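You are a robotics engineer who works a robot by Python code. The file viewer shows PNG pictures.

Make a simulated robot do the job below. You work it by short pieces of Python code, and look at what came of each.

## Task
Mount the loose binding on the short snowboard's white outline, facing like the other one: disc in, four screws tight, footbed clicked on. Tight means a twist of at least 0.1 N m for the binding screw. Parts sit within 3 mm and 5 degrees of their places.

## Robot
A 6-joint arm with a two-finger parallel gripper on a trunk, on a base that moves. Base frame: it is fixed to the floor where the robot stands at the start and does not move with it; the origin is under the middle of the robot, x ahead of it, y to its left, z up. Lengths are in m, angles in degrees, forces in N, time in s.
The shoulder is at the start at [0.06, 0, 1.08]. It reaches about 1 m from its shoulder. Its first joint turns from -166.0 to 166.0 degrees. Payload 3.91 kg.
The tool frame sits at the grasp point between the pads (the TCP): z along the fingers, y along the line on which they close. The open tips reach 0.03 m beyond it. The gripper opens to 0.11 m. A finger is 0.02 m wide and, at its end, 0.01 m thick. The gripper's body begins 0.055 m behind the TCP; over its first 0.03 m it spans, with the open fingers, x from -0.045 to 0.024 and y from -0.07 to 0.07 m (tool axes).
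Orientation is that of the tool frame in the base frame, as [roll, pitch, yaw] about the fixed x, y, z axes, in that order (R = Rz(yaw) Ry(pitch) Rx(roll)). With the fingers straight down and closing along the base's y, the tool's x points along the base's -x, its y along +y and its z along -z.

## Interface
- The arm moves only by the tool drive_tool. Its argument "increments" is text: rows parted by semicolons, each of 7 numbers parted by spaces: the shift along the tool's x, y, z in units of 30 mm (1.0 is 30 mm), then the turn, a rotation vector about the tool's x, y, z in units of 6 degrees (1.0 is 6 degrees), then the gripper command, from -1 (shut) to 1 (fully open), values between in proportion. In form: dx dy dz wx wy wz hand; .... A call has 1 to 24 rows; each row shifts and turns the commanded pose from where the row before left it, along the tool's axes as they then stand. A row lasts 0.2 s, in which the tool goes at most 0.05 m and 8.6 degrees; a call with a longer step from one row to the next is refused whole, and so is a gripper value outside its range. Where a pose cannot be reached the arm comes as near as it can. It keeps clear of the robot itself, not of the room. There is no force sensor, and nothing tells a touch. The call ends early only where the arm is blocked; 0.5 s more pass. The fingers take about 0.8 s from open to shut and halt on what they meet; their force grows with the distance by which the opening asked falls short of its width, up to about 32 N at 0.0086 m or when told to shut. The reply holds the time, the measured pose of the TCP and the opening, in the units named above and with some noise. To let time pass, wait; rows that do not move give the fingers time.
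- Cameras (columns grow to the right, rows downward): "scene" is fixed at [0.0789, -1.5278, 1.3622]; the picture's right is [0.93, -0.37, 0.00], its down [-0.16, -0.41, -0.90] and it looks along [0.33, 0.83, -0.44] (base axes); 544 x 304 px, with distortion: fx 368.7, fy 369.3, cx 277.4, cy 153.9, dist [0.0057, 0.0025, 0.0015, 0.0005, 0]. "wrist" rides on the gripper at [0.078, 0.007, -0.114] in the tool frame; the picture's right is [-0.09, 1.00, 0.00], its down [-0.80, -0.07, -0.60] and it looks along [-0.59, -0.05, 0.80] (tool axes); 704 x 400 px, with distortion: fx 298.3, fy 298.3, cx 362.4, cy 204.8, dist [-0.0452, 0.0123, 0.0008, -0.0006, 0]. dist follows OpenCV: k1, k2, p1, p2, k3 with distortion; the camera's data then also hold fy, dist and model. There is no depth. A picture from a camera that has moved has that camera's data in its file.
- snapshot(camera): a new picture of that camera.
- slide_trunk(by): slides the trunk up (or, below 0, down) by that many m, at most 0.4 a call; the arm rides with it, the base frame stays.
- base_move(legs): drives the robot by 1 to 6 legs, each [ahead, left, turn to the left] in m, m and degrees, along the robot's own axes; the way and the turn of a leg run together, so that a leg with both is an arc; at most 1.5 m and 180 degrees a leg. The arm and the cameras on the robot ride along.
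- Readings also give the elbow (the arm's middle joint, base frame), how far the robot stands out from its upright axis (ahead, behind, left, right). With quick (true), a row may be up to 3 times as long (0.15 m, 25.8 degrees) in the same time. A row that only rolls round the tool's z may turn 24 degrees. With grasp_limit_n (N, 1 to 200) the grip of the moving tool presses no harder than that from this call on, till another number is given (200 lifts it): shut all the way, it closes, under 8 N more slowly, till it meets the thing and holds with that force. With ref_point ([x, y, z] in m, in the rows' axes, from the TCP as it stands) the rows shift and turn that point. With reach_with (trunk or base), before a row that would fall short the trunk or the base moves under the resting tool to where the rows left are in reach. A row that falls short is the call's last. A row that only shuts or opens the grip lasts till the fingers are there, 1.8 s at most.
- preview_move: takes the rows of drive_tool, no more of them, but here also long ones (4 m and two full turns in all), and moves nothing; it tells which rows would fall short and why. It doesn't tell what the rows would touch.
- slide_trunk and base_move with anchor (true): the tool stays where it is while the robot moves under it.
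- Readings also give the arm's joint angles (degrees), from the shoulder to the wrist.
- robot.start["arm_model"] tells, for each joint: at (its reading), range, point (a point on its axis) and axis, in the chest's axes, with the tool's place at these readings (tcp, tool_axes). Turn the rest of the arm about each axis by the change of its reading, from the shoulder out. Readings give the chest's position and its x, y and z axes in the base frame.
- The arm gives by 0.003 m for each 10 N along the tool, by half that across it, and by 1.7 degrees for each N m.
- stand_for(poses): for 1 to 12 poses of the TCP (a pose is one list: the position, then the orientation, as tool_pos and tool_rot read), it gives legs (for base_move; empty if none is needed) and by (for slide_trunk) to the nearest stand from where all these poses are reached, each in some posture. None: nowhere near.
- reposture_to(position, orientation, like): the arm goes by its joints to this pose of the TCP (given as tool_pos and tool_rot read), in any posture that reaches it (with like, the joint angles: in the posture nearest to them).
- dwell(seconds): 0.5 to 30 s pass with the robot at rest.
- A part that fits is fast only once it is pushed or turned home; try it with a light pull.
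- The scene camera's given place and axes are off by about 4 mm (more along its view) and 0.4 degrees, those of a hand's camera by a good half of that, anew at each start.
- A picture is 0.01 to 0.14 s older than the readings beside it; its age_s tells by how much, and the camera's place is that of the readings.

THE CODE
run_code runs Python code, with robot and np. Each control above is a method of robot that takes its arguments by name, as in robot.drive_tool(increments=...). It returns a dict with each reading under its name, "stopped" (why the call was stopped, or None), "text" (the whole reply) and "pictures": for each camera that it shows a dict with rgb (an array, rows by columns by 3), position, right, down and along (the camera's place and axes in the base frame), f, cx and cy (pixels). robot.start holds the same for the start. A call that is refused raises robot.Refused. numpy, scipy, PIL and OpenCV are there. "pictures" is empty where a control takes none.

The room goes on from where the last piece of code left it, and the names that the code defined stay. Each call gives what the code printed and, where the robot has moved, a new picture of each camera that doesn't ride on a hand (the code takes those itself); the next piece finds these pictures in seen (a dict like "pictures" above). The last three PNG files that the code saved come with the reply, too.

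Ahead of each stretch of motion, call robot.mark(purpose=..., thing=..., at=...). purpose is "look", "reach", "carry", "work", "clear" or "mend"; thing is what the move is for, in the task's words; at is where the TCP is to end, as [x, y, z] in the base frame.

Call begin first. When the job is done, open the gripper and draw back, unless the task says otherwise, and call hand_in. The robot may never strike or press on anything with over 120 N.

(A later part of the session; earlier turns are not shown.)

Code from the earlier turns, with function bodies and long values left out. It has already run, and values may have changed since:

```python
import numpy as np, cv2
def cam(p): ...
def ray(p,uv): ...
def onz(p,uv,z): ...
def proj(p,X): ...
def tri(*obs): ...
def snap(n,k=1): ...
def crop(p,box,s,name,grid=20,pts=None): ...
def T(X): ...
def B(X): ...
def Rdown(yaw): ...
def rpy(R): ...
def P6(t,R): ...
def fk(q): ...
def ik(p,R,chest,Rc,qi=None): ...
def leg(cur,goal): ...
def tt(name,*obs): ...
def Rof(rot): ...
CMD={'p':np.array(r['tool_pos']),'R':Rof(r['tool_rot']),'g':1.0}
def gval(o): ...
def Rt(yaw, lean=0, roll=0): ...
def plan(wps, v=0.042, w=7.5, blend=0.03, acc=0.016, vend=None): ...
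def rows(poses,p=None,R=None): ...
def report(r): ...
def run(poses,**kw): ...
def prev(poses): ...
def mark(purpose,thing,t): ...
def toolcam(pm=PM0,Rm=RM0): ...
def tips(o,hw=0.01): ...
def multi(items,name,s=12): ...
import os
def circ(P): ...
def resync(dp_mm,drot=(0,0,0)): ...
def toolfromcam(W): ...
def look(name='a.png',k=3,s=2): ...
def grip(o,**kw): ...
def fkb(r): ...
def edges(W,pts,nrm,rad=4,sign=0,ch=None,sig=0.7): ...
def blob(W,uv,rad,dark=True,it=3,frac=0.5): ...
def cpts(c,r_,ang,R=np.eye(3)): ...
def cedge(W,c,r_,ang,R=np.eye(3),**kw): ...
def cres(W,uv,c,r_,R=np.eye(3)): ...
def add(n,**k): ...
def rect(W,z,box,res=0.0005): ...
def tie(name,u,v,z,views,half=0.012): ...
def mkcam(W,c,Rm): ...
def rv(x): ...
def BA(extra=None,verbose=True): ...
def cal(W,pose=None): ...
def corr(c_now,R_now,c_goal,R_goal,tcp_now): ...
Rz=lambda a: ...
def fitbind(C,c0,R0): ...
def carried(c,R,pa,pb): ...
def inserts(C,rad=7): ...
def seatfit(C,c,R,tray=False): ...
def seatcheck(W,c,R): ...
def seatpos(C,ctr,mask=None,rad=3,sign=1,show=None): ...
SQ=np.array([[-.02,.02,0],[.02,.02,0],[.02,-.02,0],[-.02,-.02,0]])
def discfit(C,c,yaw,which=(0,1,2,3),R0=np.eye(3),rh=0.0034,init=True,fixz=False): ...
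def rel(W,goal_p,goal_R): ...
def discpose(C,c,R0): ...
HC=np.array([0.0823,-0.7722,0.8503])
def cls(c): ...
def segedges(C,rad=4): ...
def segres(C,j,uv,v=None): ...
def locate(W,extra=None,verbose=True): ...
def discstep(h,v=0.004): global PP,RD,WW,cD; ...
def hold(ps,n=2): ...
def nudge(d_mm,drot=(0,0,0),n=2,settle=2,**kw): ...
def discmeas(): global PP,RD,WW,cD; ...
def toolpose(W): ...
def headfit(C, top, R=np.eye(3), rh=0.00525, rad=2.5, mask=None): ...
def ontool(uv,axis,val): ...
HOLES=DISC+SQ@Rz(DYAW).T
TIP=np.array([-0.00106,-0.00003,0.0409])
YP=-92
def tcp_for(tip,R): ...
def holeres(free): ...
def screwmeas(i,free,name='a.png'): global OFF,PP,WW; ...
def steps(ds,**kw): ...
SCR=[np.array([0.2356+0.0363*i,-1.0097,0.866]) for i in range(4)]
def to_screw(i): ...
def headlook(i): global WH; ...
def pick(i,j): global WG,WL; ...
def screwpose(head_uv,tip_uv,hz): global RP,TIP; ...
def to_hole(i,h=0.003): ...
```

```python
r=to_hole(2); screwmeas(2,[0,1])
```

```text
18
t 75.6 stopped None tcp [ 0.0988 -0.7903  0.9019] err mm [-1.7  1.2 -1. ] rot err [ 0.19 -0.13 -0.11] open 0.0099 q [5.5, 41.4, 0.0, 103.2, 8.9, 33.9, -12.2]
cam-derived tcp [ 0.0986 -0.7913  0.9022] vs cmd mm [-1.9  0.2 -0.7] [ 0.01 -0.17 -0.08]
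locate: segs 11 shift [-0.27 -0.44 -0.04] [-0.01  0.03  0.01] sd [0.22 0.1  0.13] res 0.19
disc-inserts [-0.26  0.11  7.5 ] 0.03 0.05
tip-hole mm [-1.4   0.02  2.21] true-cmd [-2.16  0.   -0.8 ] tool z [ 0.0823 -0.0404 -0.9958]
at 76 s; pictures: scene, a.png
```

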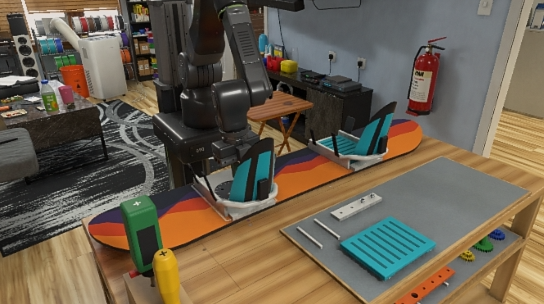

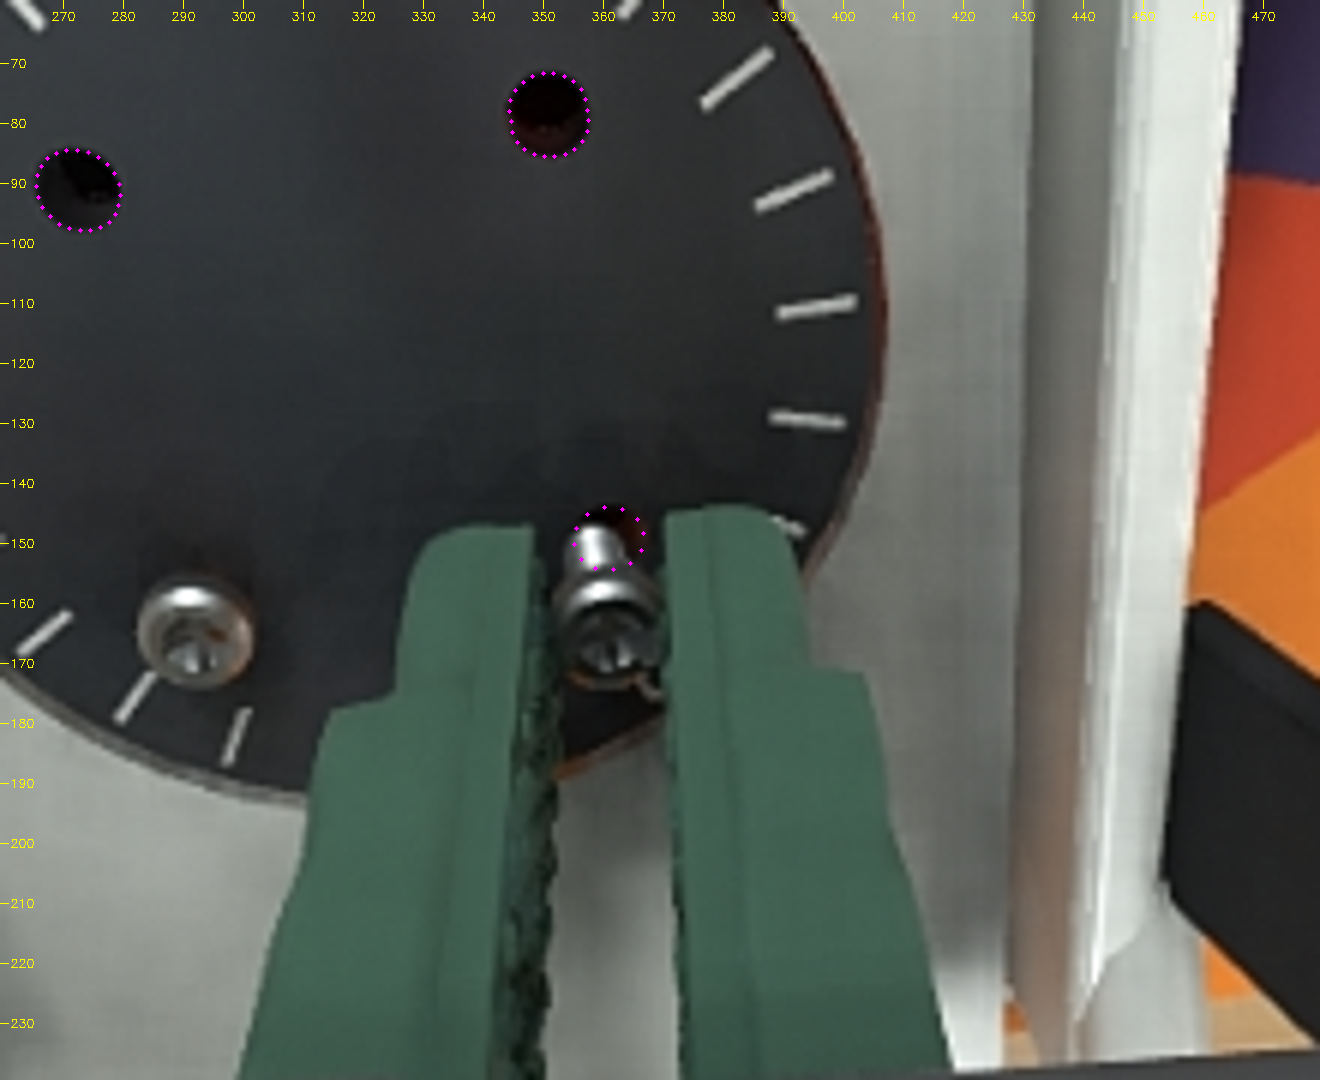

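```python
r=steps([[0.5,0,-0.5],[0.85,0,-1.4],[0.85,0,-1.9],[0.85,0,-1.9]]); screwmeas(2,[0,1])
```

```text
t 76.6 stopped None tcp [ 0.1014 -0.7908  0.9009] err mm [ 0.1  0.7 -0.1] rot err [ 0.19 -0.13 -0.11] open 0.0099 q [5.2, 41.5, 0.0, 103.5, 9.0, 33.6, -11.9]
cam-derived tcp [ 0.1023 -0.791   0.9015] vs cmd mm [0.9 0.4 0.5] [ 0.04 -0.19 -0.08]
locate: segs 10 shift [-1.24  0.22 -0.7 ] [-0.01  0.04  0.01] sd [0.25 0.1  0.14] res 0.21
disc-inserts [-0.24  0.06  7.5 ] 0.01 0.03
tip-hole mm [1.06 0.81 0.75] true-cmd [-0.53  0.72 -0.35] tool z [ 0.0823 -0.0401 -0.9958]
at 77 s; pictures: scene, a.png
```

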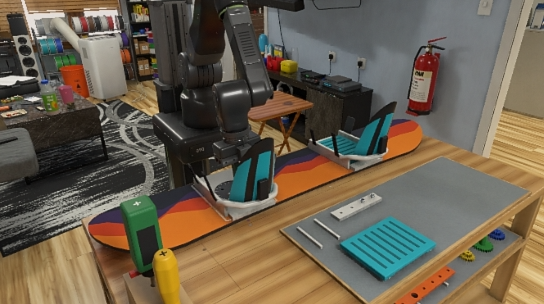

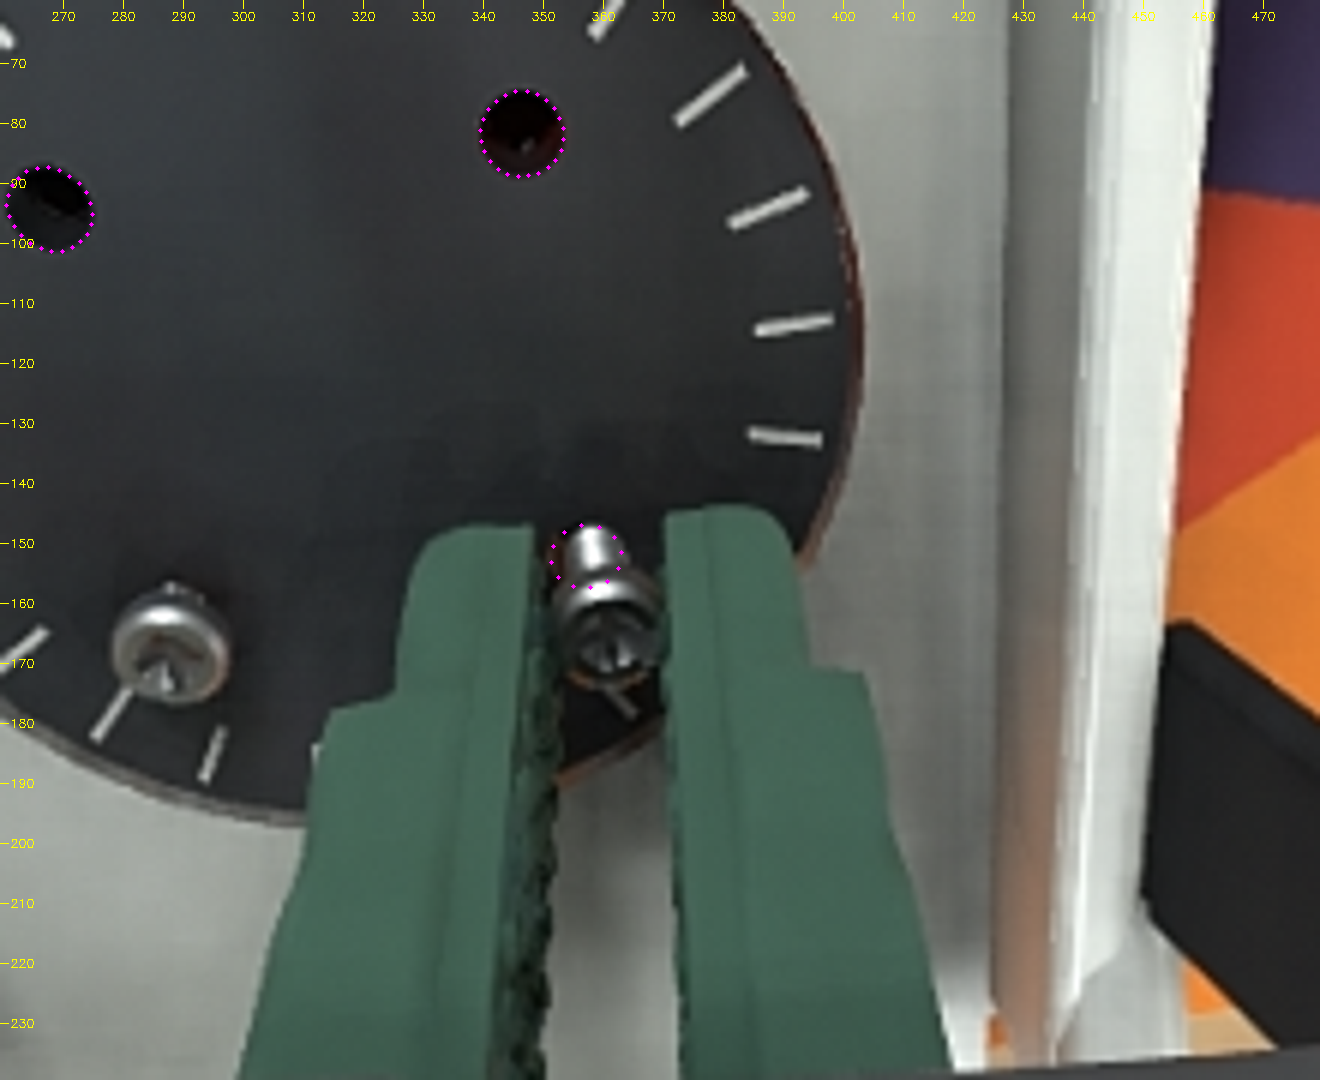

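```python
r=steps([[-0.45,-0.5,0],[-0.45,-0.5,-0.7],[-0.45,-0.5,-2],[-0.45,-0.5,-3.4]]); screwmeas(2,[0,1])
```

```text
t 77.6 stopped None tcp [ 0.099  -0.7912  0.8988] err mm [-2.   0.8  1.2] rot err [ 0.19 -0.13 -0.11] open 0.0099 q [5.3, 41.9, 0.0, 103.2, 9.0, 33.4, -12.1]
cam-derived tcp [ 0.1    -0.7927  0.8987] vs cmd mm [-0.9 -0.7  1.1] [-0.05 -0.13 -0.07]
locate: segs 10 shift [ 0.19  0.47 -0.6 ] [-0.01  0.01 -0.01] sd [0.22 0.09 0.14] res 0.19
disc-inserts [-0.23  0.09  7.5 ] -0.01 0.04
tip-hole mm [ 0.17 -0.37 -1.75] true-cmd [-0.96  0.1   0.54] tool z [ 0.0821 -0.0411 -0.9958]
at 78 s; pictures: scene, a.png
```

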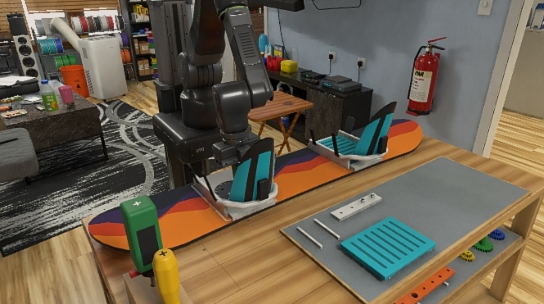

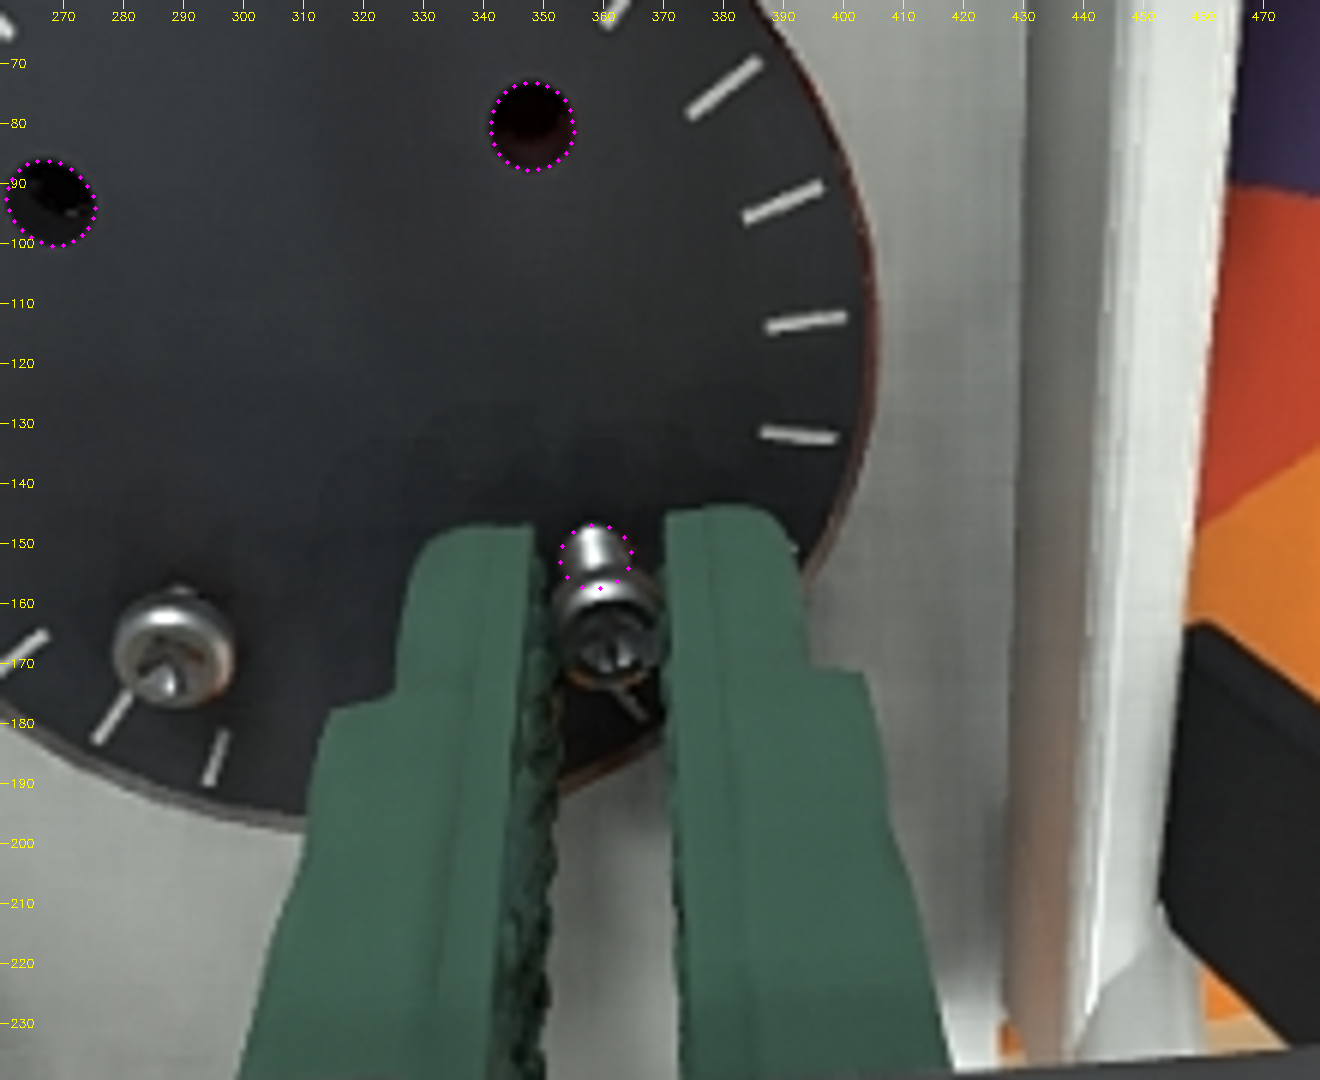

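```python
r=steps([[0,0.1,-1.5],[0.05,0.15,-3.5],[0.05,0.15,-5.3],[0.05,0.15,-6.5]]); screwmeas(2,[0,1],'b.png')
if OFF[2]<-6.5 and np.hypot(*OFF[:2])<1.3:
    mark('clear','screw',[0.10,-0.79,1.02]); r=grip(0.017); screwmeas(2,[0,1])
```

```text
t 78.7 stopped None tcp [ 0.1008 -0.7929  0.8912] err mm [-0.2 -1.1  0.1] rot err [ 0.19 -0.13 -0.11] open 0.01 q [5.2, 42.9, 0.0, 103.3, 9.3, 32.4, -12.4]
cam-derived tcp [ 0.1018 -0.7929  0.8911] vs cmd mm [ 0.8 -1.1  0. ] [ 0.03 -0.12 -0.08]
locate: segs 9 shift [-1.26  0.89 -0.33] [-0.    0.03 -0.  ] sd [0.29 0.1  0.2 ] res 0.17
disc-inserts [-0.13  0.04  7.5 ] -0.03 0.04
tip-hole mm [ 0.38 -0.42 -9.1 ] true-cmd [-0.69 -0.2  -0.3 ] tool z [ 0.0816 -0.04   -0.9959]
t 79.7 stopped None tcp [ 0.1013 -0.793   0.8917] err mm [ 0.3 -1.2  0.6] rot err [-0.11 -0.02 -0.11] open 0.017 q [5.1, 42.8, 0.0, 103.4, 9.1, 32.1, -12.1]
cam-derived tcp [ 0.1001 -0.7916  0.8917] vs cmd mm [-0.9  0.2  0.6] [-0.2   0.06 -0.04]
locate: segs 9 shift [ 0.26 -0.1  -0.38] [-0.01 -0.   -0.03] sd [0.26 0.1  0.19] res 0.19
disc-inserts [-0.24  0.11  7.5 ] 0.0 0.05
tip-hole mm [ 0.75 -0.76 -8.55] true-cmd [-0.33 -0.27  0.25] tool z [ 0.0794 -0.0444 -0.9959]
at 80 s; pictures: scene, b.png, a.png
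```

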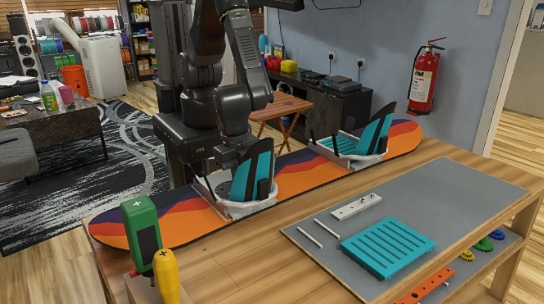

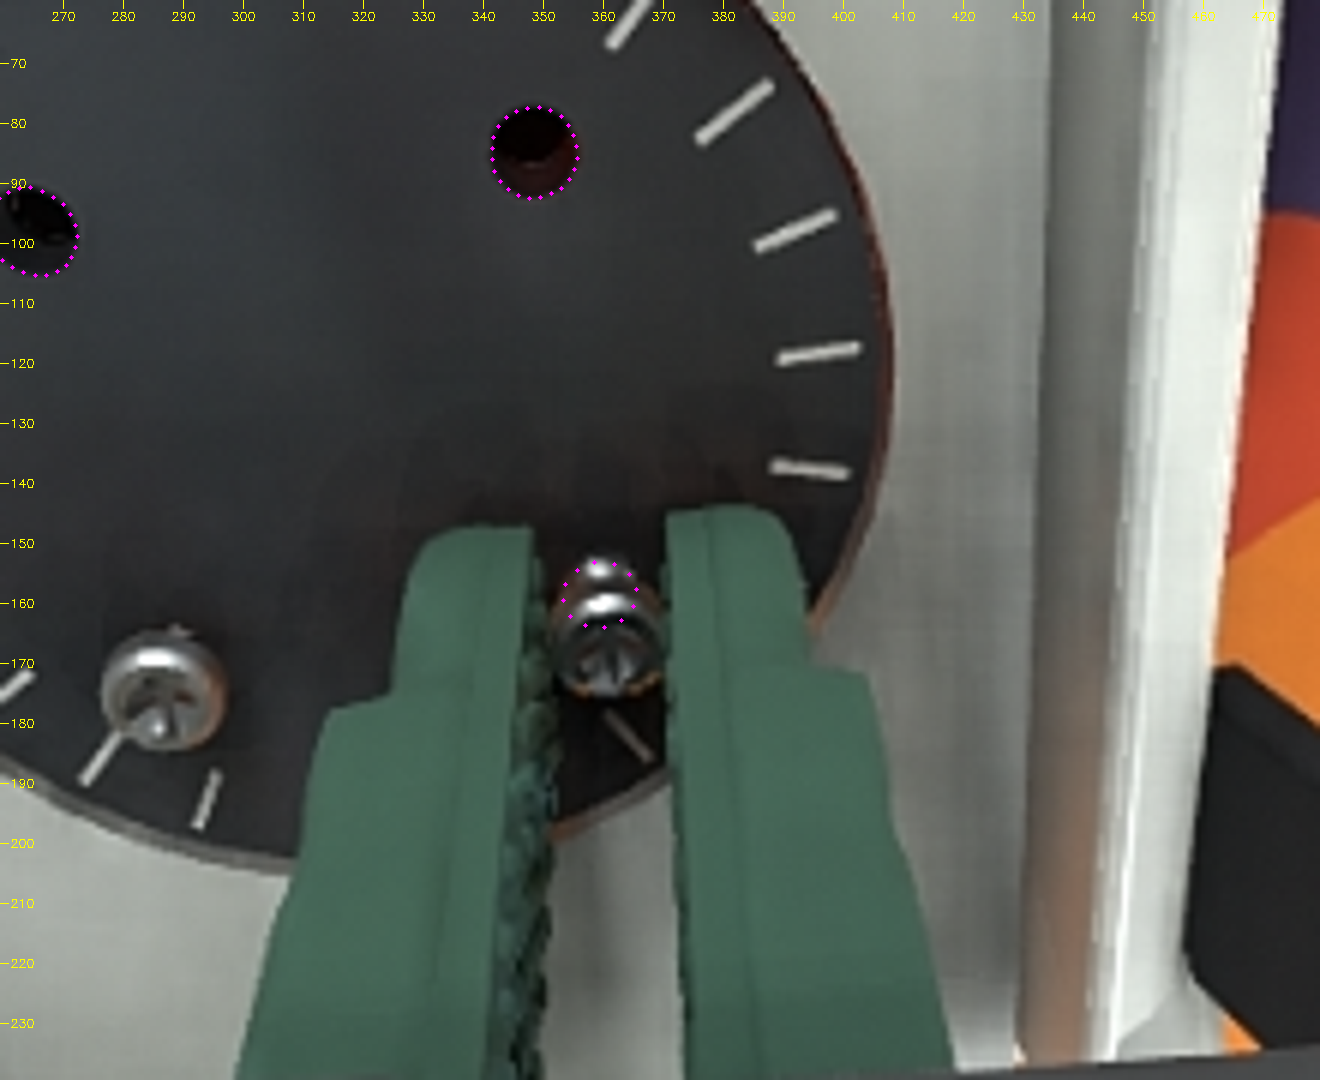

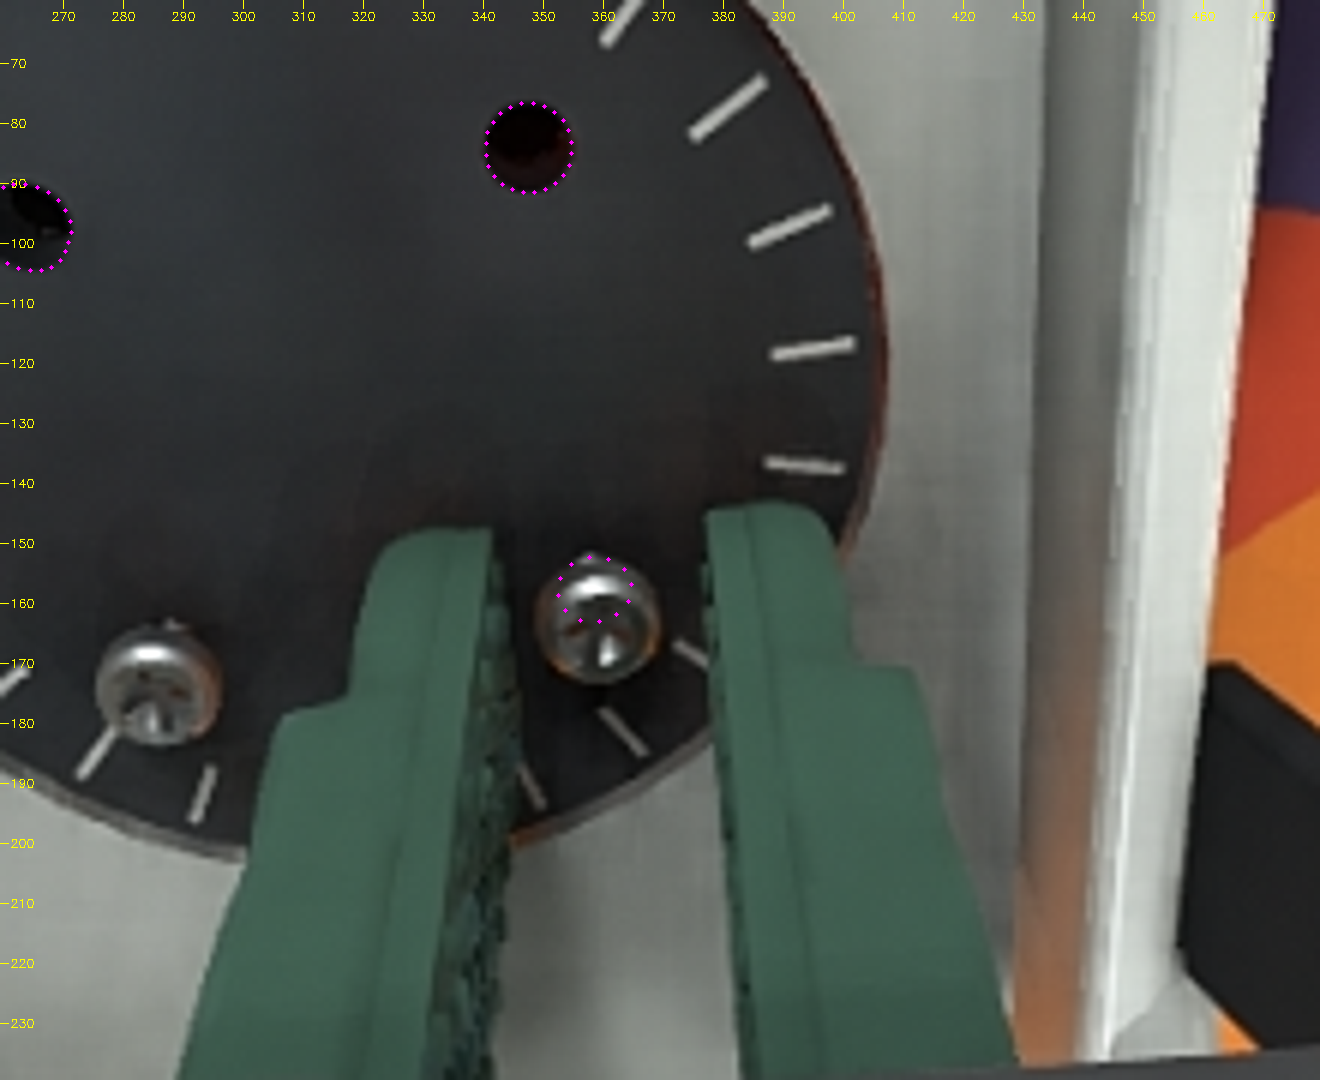

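```python
def to_screw(i):
    t0=T(CMD['p']); tp=SCR[i]+[-0.0002,0.0002,0.030-0.0045]; Rr=Rt(YP)
    mark('reach','screw',tp)
    ps=plan([([t0[0],t0[1]+.004,1.025],Rr,0.021),([0.24,-0.81,1.025],Rr),([tp[0],-1.0,0.985],Rr),(tp+[0,0,.025],Rr),(tp,Rr)],blend=0.03,acc=0.014,vend=0.005); print(len(ps))
    run(ps); return headlook(i)
to_screw(2)
```

```text
19
t 84.0 stopped None tcp [ 0.3087 -1.0095  0.8933] err mm [ 0.7 -0.   1.8] rot err [-0.1  0.1 -0.1] open 0.021 q [-17.8, 60.7, 0.0, 61.7, -0.1, 57.4, 18.4]
cam-derived tcp [ 0.3081 -1.0092  0.8922] vs cmd mm [0.1 0.3 0.7] [-0.1  -0.   -0.14]
expected head in tool [-0.36 -0.02 26.5 ] [[361.0821 166.6772]]
at 84 s; pictures: scene, a.png
```

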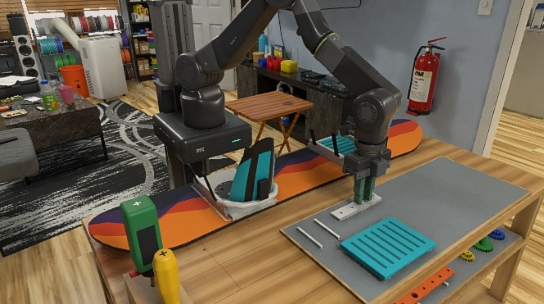

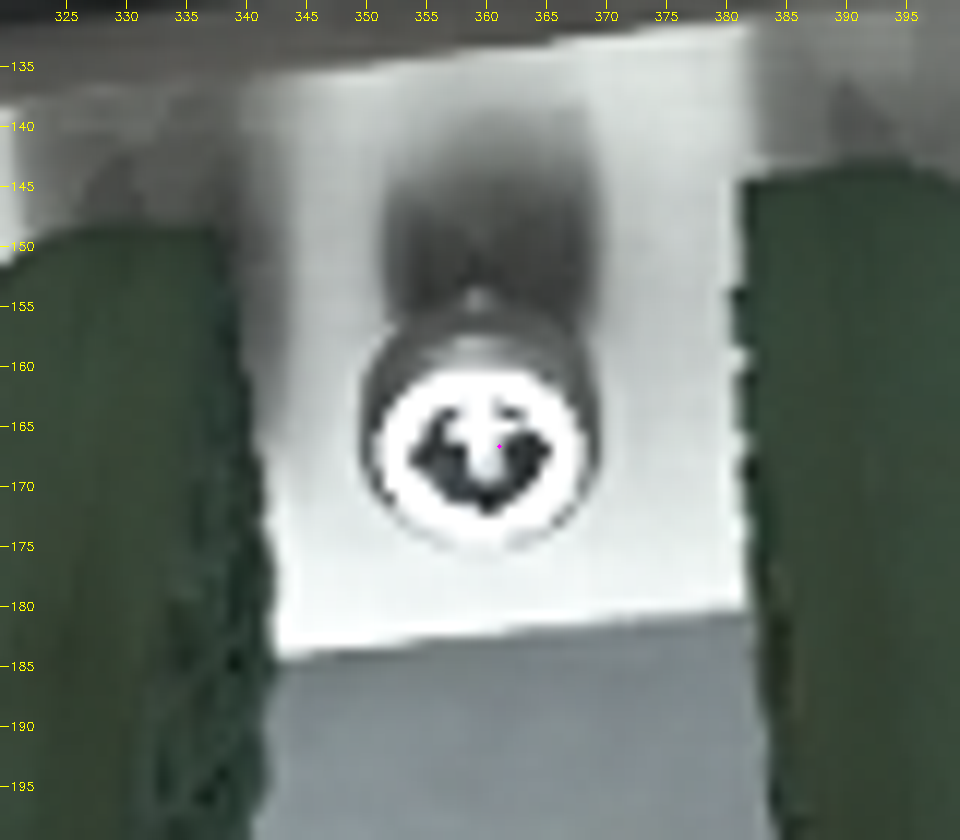

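```python
r=steps([[-0.45,0,-0.7]]); headlook(2)
uv=blob(WH,(361,167),9.5,False); print(uv)
```

```text
t 84.4 stopped None tcp [ 0.3087 -1.0088  0.8908] err mm [ 1.2  0.7 -0. ] rot err [ 0.   0.1 -0.1] open 0.021 q [-17.7, 60.8, 0.0, 61.7, -0.1, 57.4, 18.4]
cam-derived tcp [ 0.3093 -1.0098  0.8926] vs cmd mm [ 1.7 -0.3  1.8] [-0.12  0.03 -0.05]
expected head in tool [-0.15 -0.92 26.13] [[359.378  166.8059]]
[360.0785 169.3304]
at 84 s; pictures: scene, a.png
```

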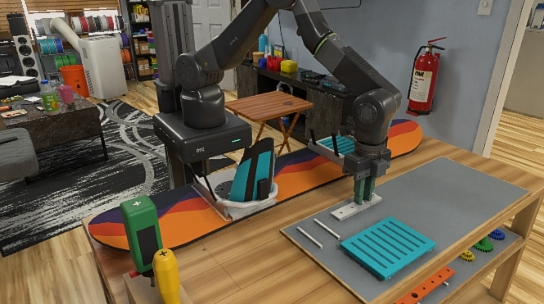

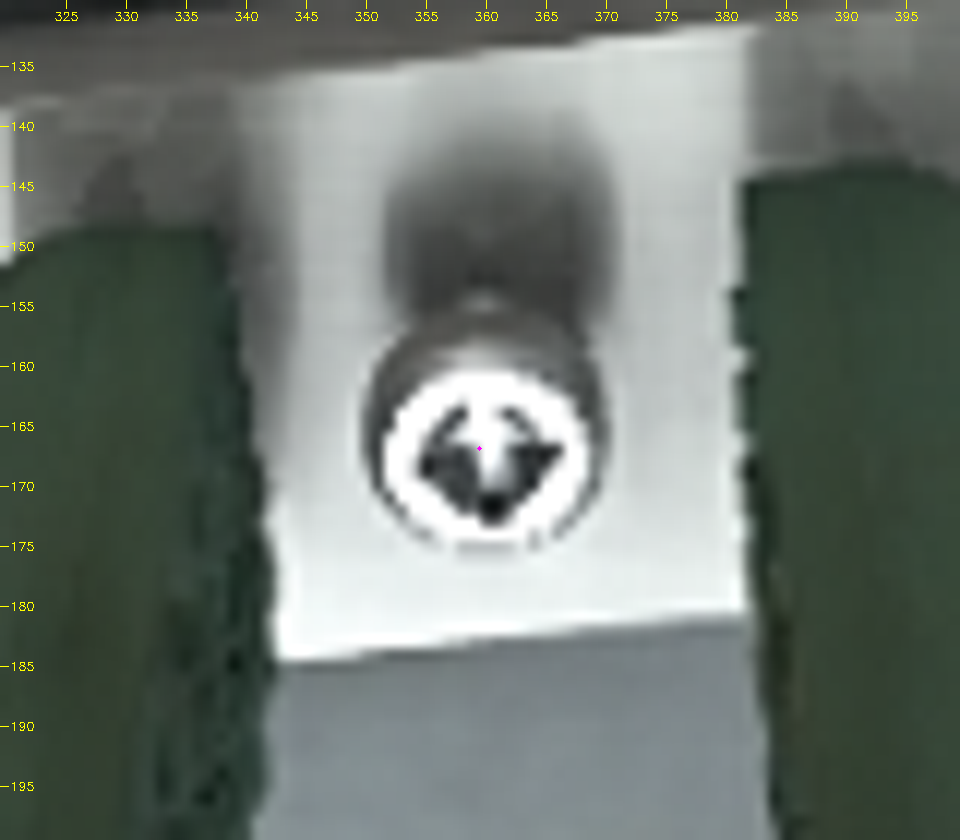

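```python
pick(2,0)
```

```text
t 85.6 stopped None tcp [ 0.3083 -1.0092  0.8912] err mm [0.8 0.3 0.4] rot err [-0.01 -0.2  -0.2 ] open 0.01 q [-17.6, 60.8, 0.0, 61.6, 0.1, 57.4, 18.2]
cam-derived tcp [ 0.3068 -1.0097  0.8911] vs cmd mm [-0.7 -0.2  0.3] [ 0.   -0.14 -0.1 ]
head z in tool 0.025107054582545273
t 86.9 stopped None tcp [ 0.3081 -1.0103  0.9264] err mm [ 0.5 -0.8  0.6] rot err [-0.01 -0.2  -0.2 ] open 0.01 q [-17.6, 57.9, 0.0, 61.0, 0.1, 60.9, 18.2]
cam-derived tcp [ 0.3087 -1.01    0.9268] vs cmd mm [ 1.1 -0.5  1. ] [-0.08 -0.07 -0.13]
at 87 s; pictures: scene, a.png
```

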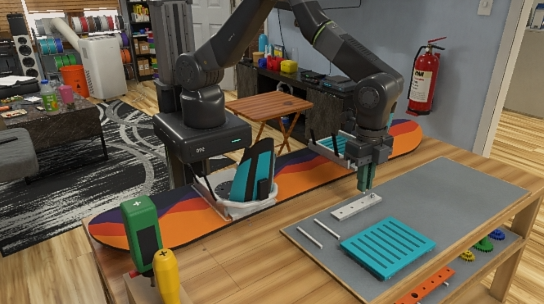

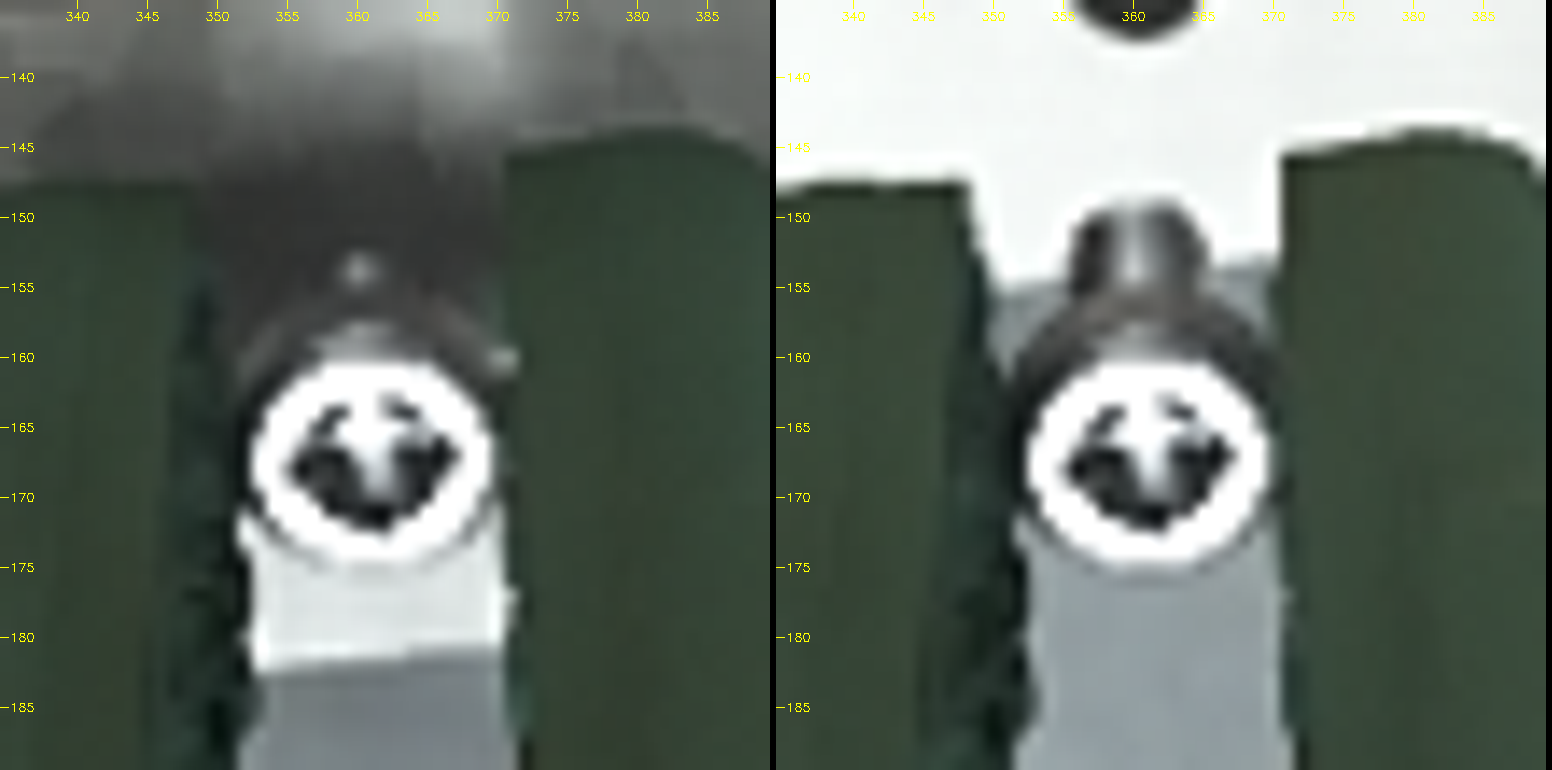

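```python
screwpose((361,167.5),(360.4,149.0),0.0256); RP=Rt(YP)
DISC=HC+[-0.0002,0.0001,0.0075]; HOLES=DISC+SQ@Rz(0.0).T
def to_hole(i,h=0.002,du=0.0011):
    t0=T(CMD['p']); tp=tcp_for(HOLES[i]+[du,0,h],RP)
    ps=plan([([t0[0]-.01,-0.985,0.99],Rt(YP)),([0.24,-0.79,1.025],Rt(YP)),([tp[0],tp[1]+.002,1.025],RP),(tp+[0,0,.02],RP),(tp,RP)],blend=0.03,acc=0.014,vend=0.004); print(len(ps))
    return run(ps)
r=to_hole(0); screwmeas(0,[])
```

```text
head [-0.3582 -0.062  25.6   ] tip [ 0.3779 -0.1451 41.5938] tilt [-0.2974 -1.5617  0.    ] axis [-0.  0. -1.]
21
t 91.5 stopped None tcp [ 0.0621 -0.7539  0.9024] err mm [-1.2 -1.4  1. ] rot err [-0.01 -0.2  -0.2 ] open 0.01 q [8.9, 40.1, 0.0, 108.5, 0.2, 31.3, -8.5]
cam-derived tcp [ 0.063  -0.753   0.9011] vs cmd mm [-0.4 -0.5 -0.3] [-0.01 -0.18 -0.05]
locate: segs 6 shift [-0.59 -0.17 -0.14] [0.   0.04 0.06] sd [0.26 0.17 0.18] res 0.22
tip-hole mm [ 0.03 -0.91  1.88] true-cmd [-1.17 -0.91 -0.12] tool z [ 0.0025 -0.0002 -1.    ]
at 91 s; pictures: scene, a.png
```

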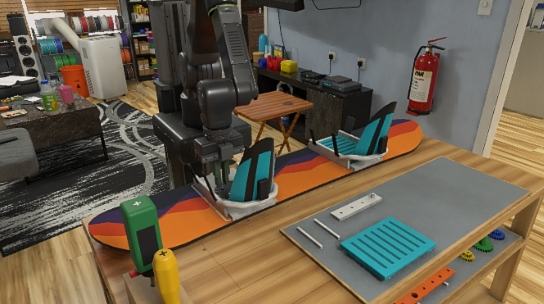

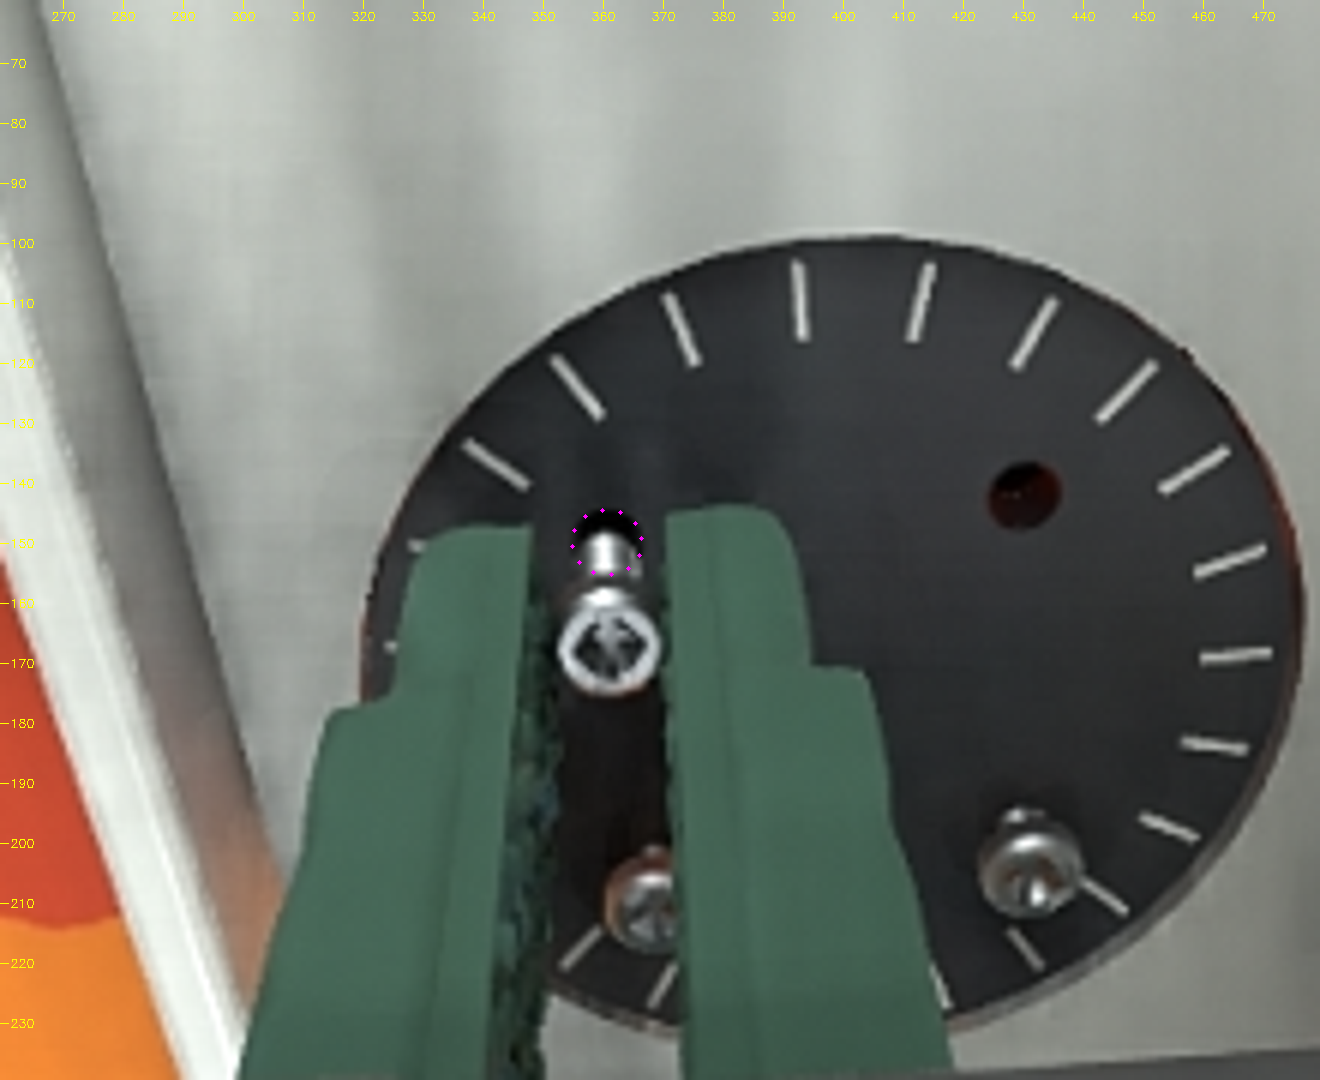

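```python
r=steps([[-0.1,0.4,-0.6],[-0.15,0.4,-1.8],[-0.15,0.4,-3.2],[-0.15,0.4,-4.4]]); screwmeas(0,[])
```

```text
t 92.4 stopped None tcp [ 0.064  -0.7536  0.8991] err mm [ 0.9 -1.6  2.1] rot err [-0.01 -0.2  -0.1 ] open 0.01 q [8.6, 40.7, 0.0, 108.5, 0.2, 30.7, -8.2]
cam-derived tcp [ 0.0637 -0.7547  0.8979] vs cmd mm [ 0.5 -2.6  0.9] [-0.09 -0.14 -0.06]
locate: segs 6 shift [-0.21  0.24 -0.87] [0.01 0.04 0.07] sd [0.26 0.17 0.19] res 0.25
tip-hole mm [ 1.44 -1.78 -2.06] true-cmd [ 0.4  -2.13  0.34] tool z [ 0.002  -0.0011 -1.    ]
at 92 s; pictures: scene, a.png
```

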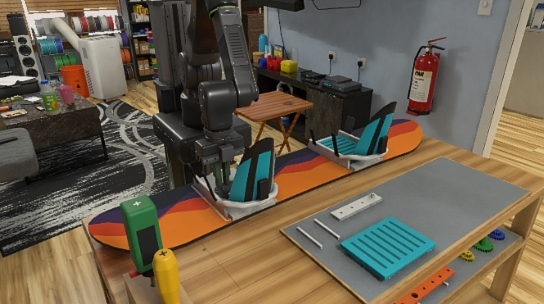

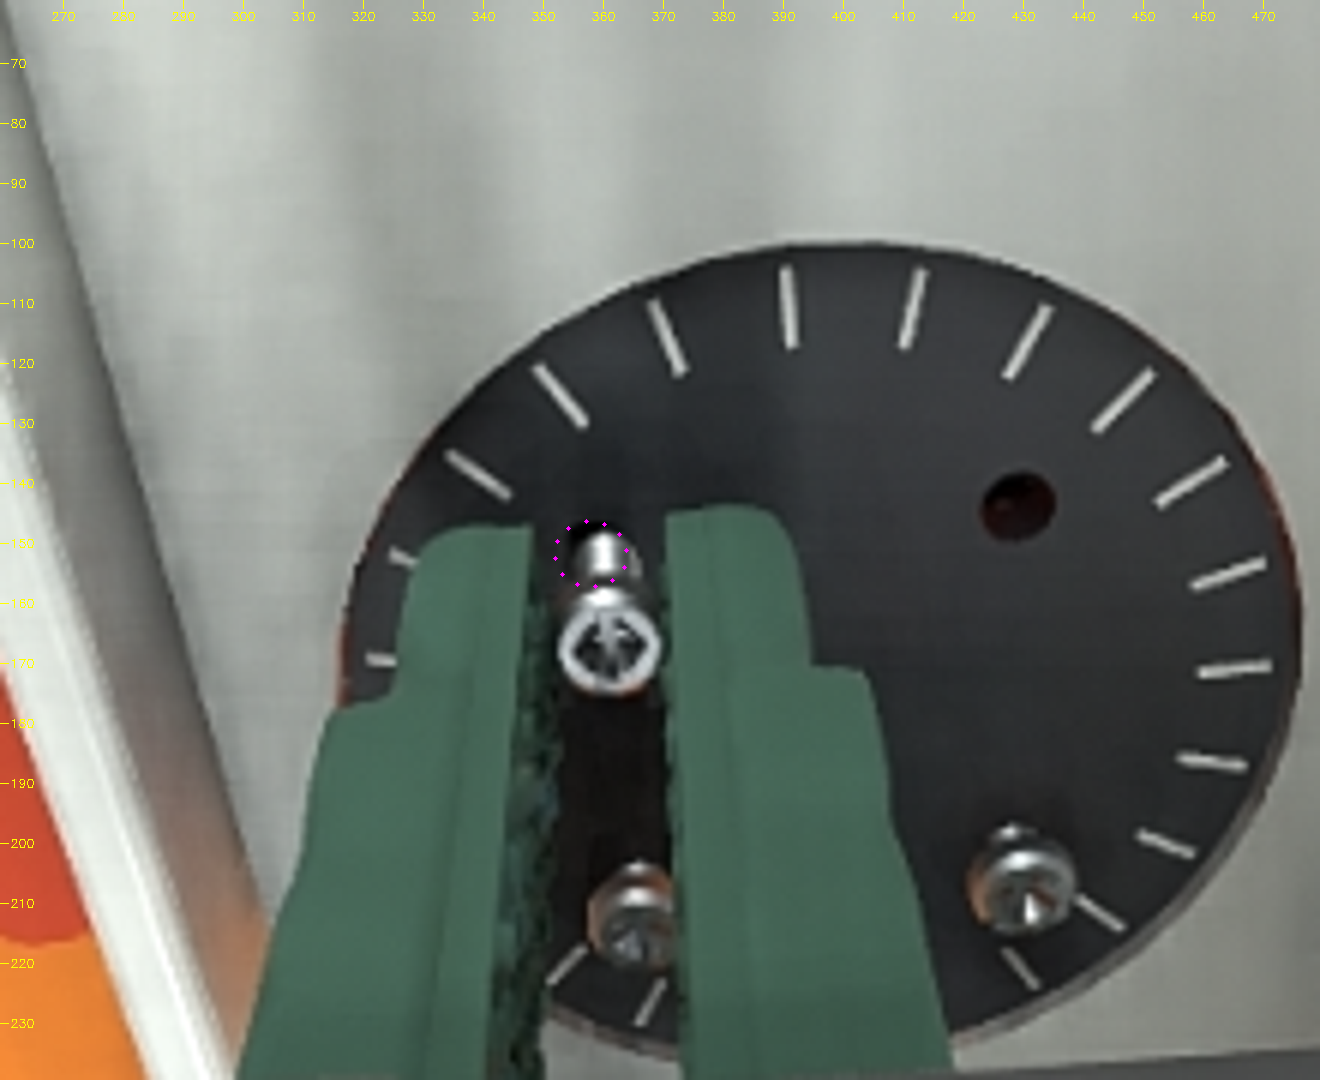

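```python
r=steps([[-0.7,1.0,-0.5],[-0.7,1.0,-2.0],[-0.7,1.0,-3.2]]); screwmeas(0,[])
```

```text
t 93.5 stopped None tcp [ 0.0629 -0.7516  0.8947] err mm [ 0.4 -0.5  0.9] rot err [-0.01 -0.2  -0.2 ] open 0.01 q [8.8, 41.1, 0.0, 108.9, 0.2, 30.0, -8.4]
cam-derived tcp [ 0.0644 -0.7532  0.8956] vs cmd mm [ 1.9 -2.1  1.8] [-0.2  -0.17 -0.  ]
locate: segs 6 shift [-1.15  1.05 -1.69] [0.01 0.03 0.03] sd [0.25 0.17 0.17] res 0.21
tip-hole mm [ 0.74  0.61 -5.68] true-cmd [ 0.39 -0.69 -0.08] tool z [ 0.0025 -0.0024 -1.    ]
at 93 s; pictures: scene, a.png
```

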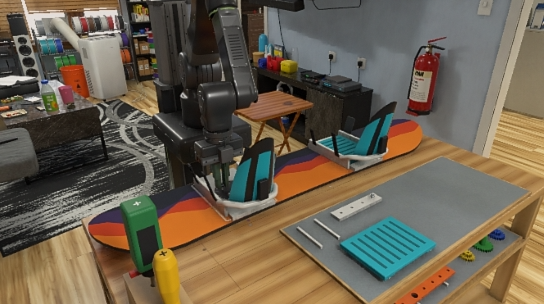

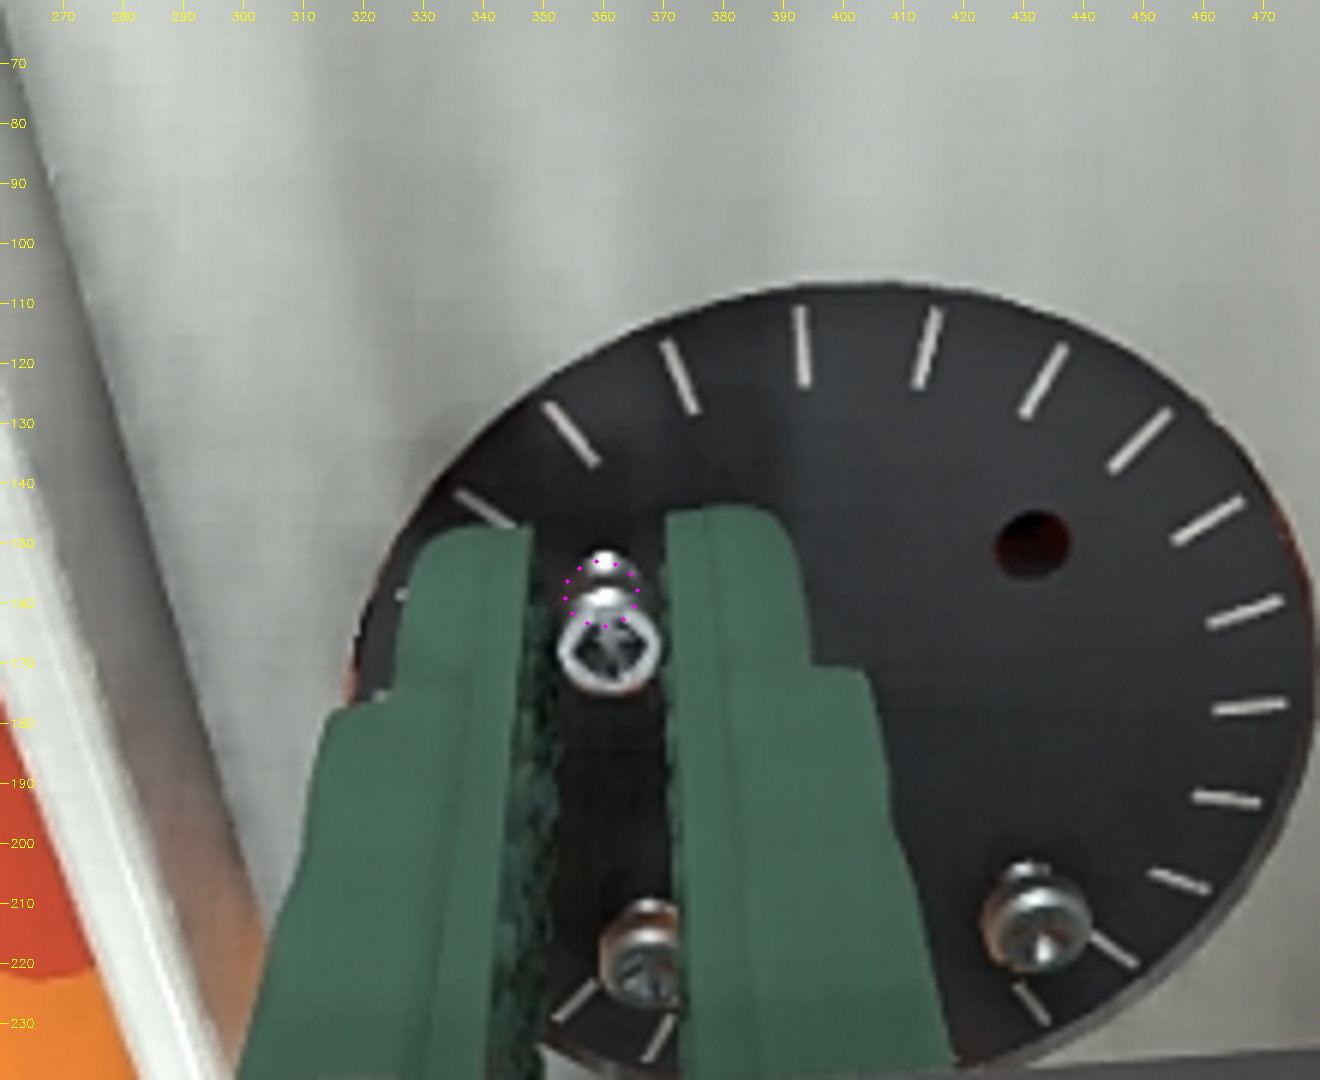

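```python
r=steps([[-0.35,-0.35,-1.0],[-0.35,-0.35,-2.2],[-0.35,-0.35,-2.7]]); screwmeas(0,[],'b.png')
if OFF[2]<-7.3 and np.hypot(*OFF[:2])<1.2:
    mark('clear','screw',[0.062,-0.75,1.02]); r=grip(0.017); screwmeas(0,[])
```

```text
t 94.2 stopped None tcp [ 0.0627 -0.7517  0.8915] err mm [ 0.5 -0.3  0.4] rot err [-0.01 -0.2  -0.2 ] open 0.01 q [8.9, 41.6, 0.0, 108.8, 0.2, 29.6, -8.5]
cam-derived tcp [ 0.0624 -0.7514  0.8922] vs cmd mm [0.3 0.  1.1] [-0.   -0.2  -0.09]
locate: segs 6 shift [-0.04 -0.65 -1.01] [0.   0.04 0.11] sd [0.26 0.17 0.17] res 0.23
tip-hole mm [ 0.33  0.36 -8.41] true-cmd [ 0.32 -0.69 -0.11] tool z [ 0.0027  0.     -1.    ]
t 94.9 stopped None tcp [ 0.0629 -0.7518  0.8919] err mm [ 0.7 -0.4  0.8] rot err [ 0.09 -0.3  -0.2 ] open 0.0168 q [8.8, 41.5, 0.0, 108.7, 0.3, 29.8, -8.5]
cam-derived tcp [ 0.0626 -0.7514  0.8926] vs cmd mm [0.5 0.  1.5] [ 0.06 -0.22 -0.09]
locate: segs 6 shift [-0.14 -0.75 -1.04] [0.   0.05 0.12] sd [0.26 0.17 0.18] res 0.24
tip-hole mm [ 0.46  0.28 -8.03] true-cmd [ 0.42 -0.83  0.27] tool z [ 0.0034  0.0013 -1.    ]
at 95 s; pictures: scene, b.png, a.png
```

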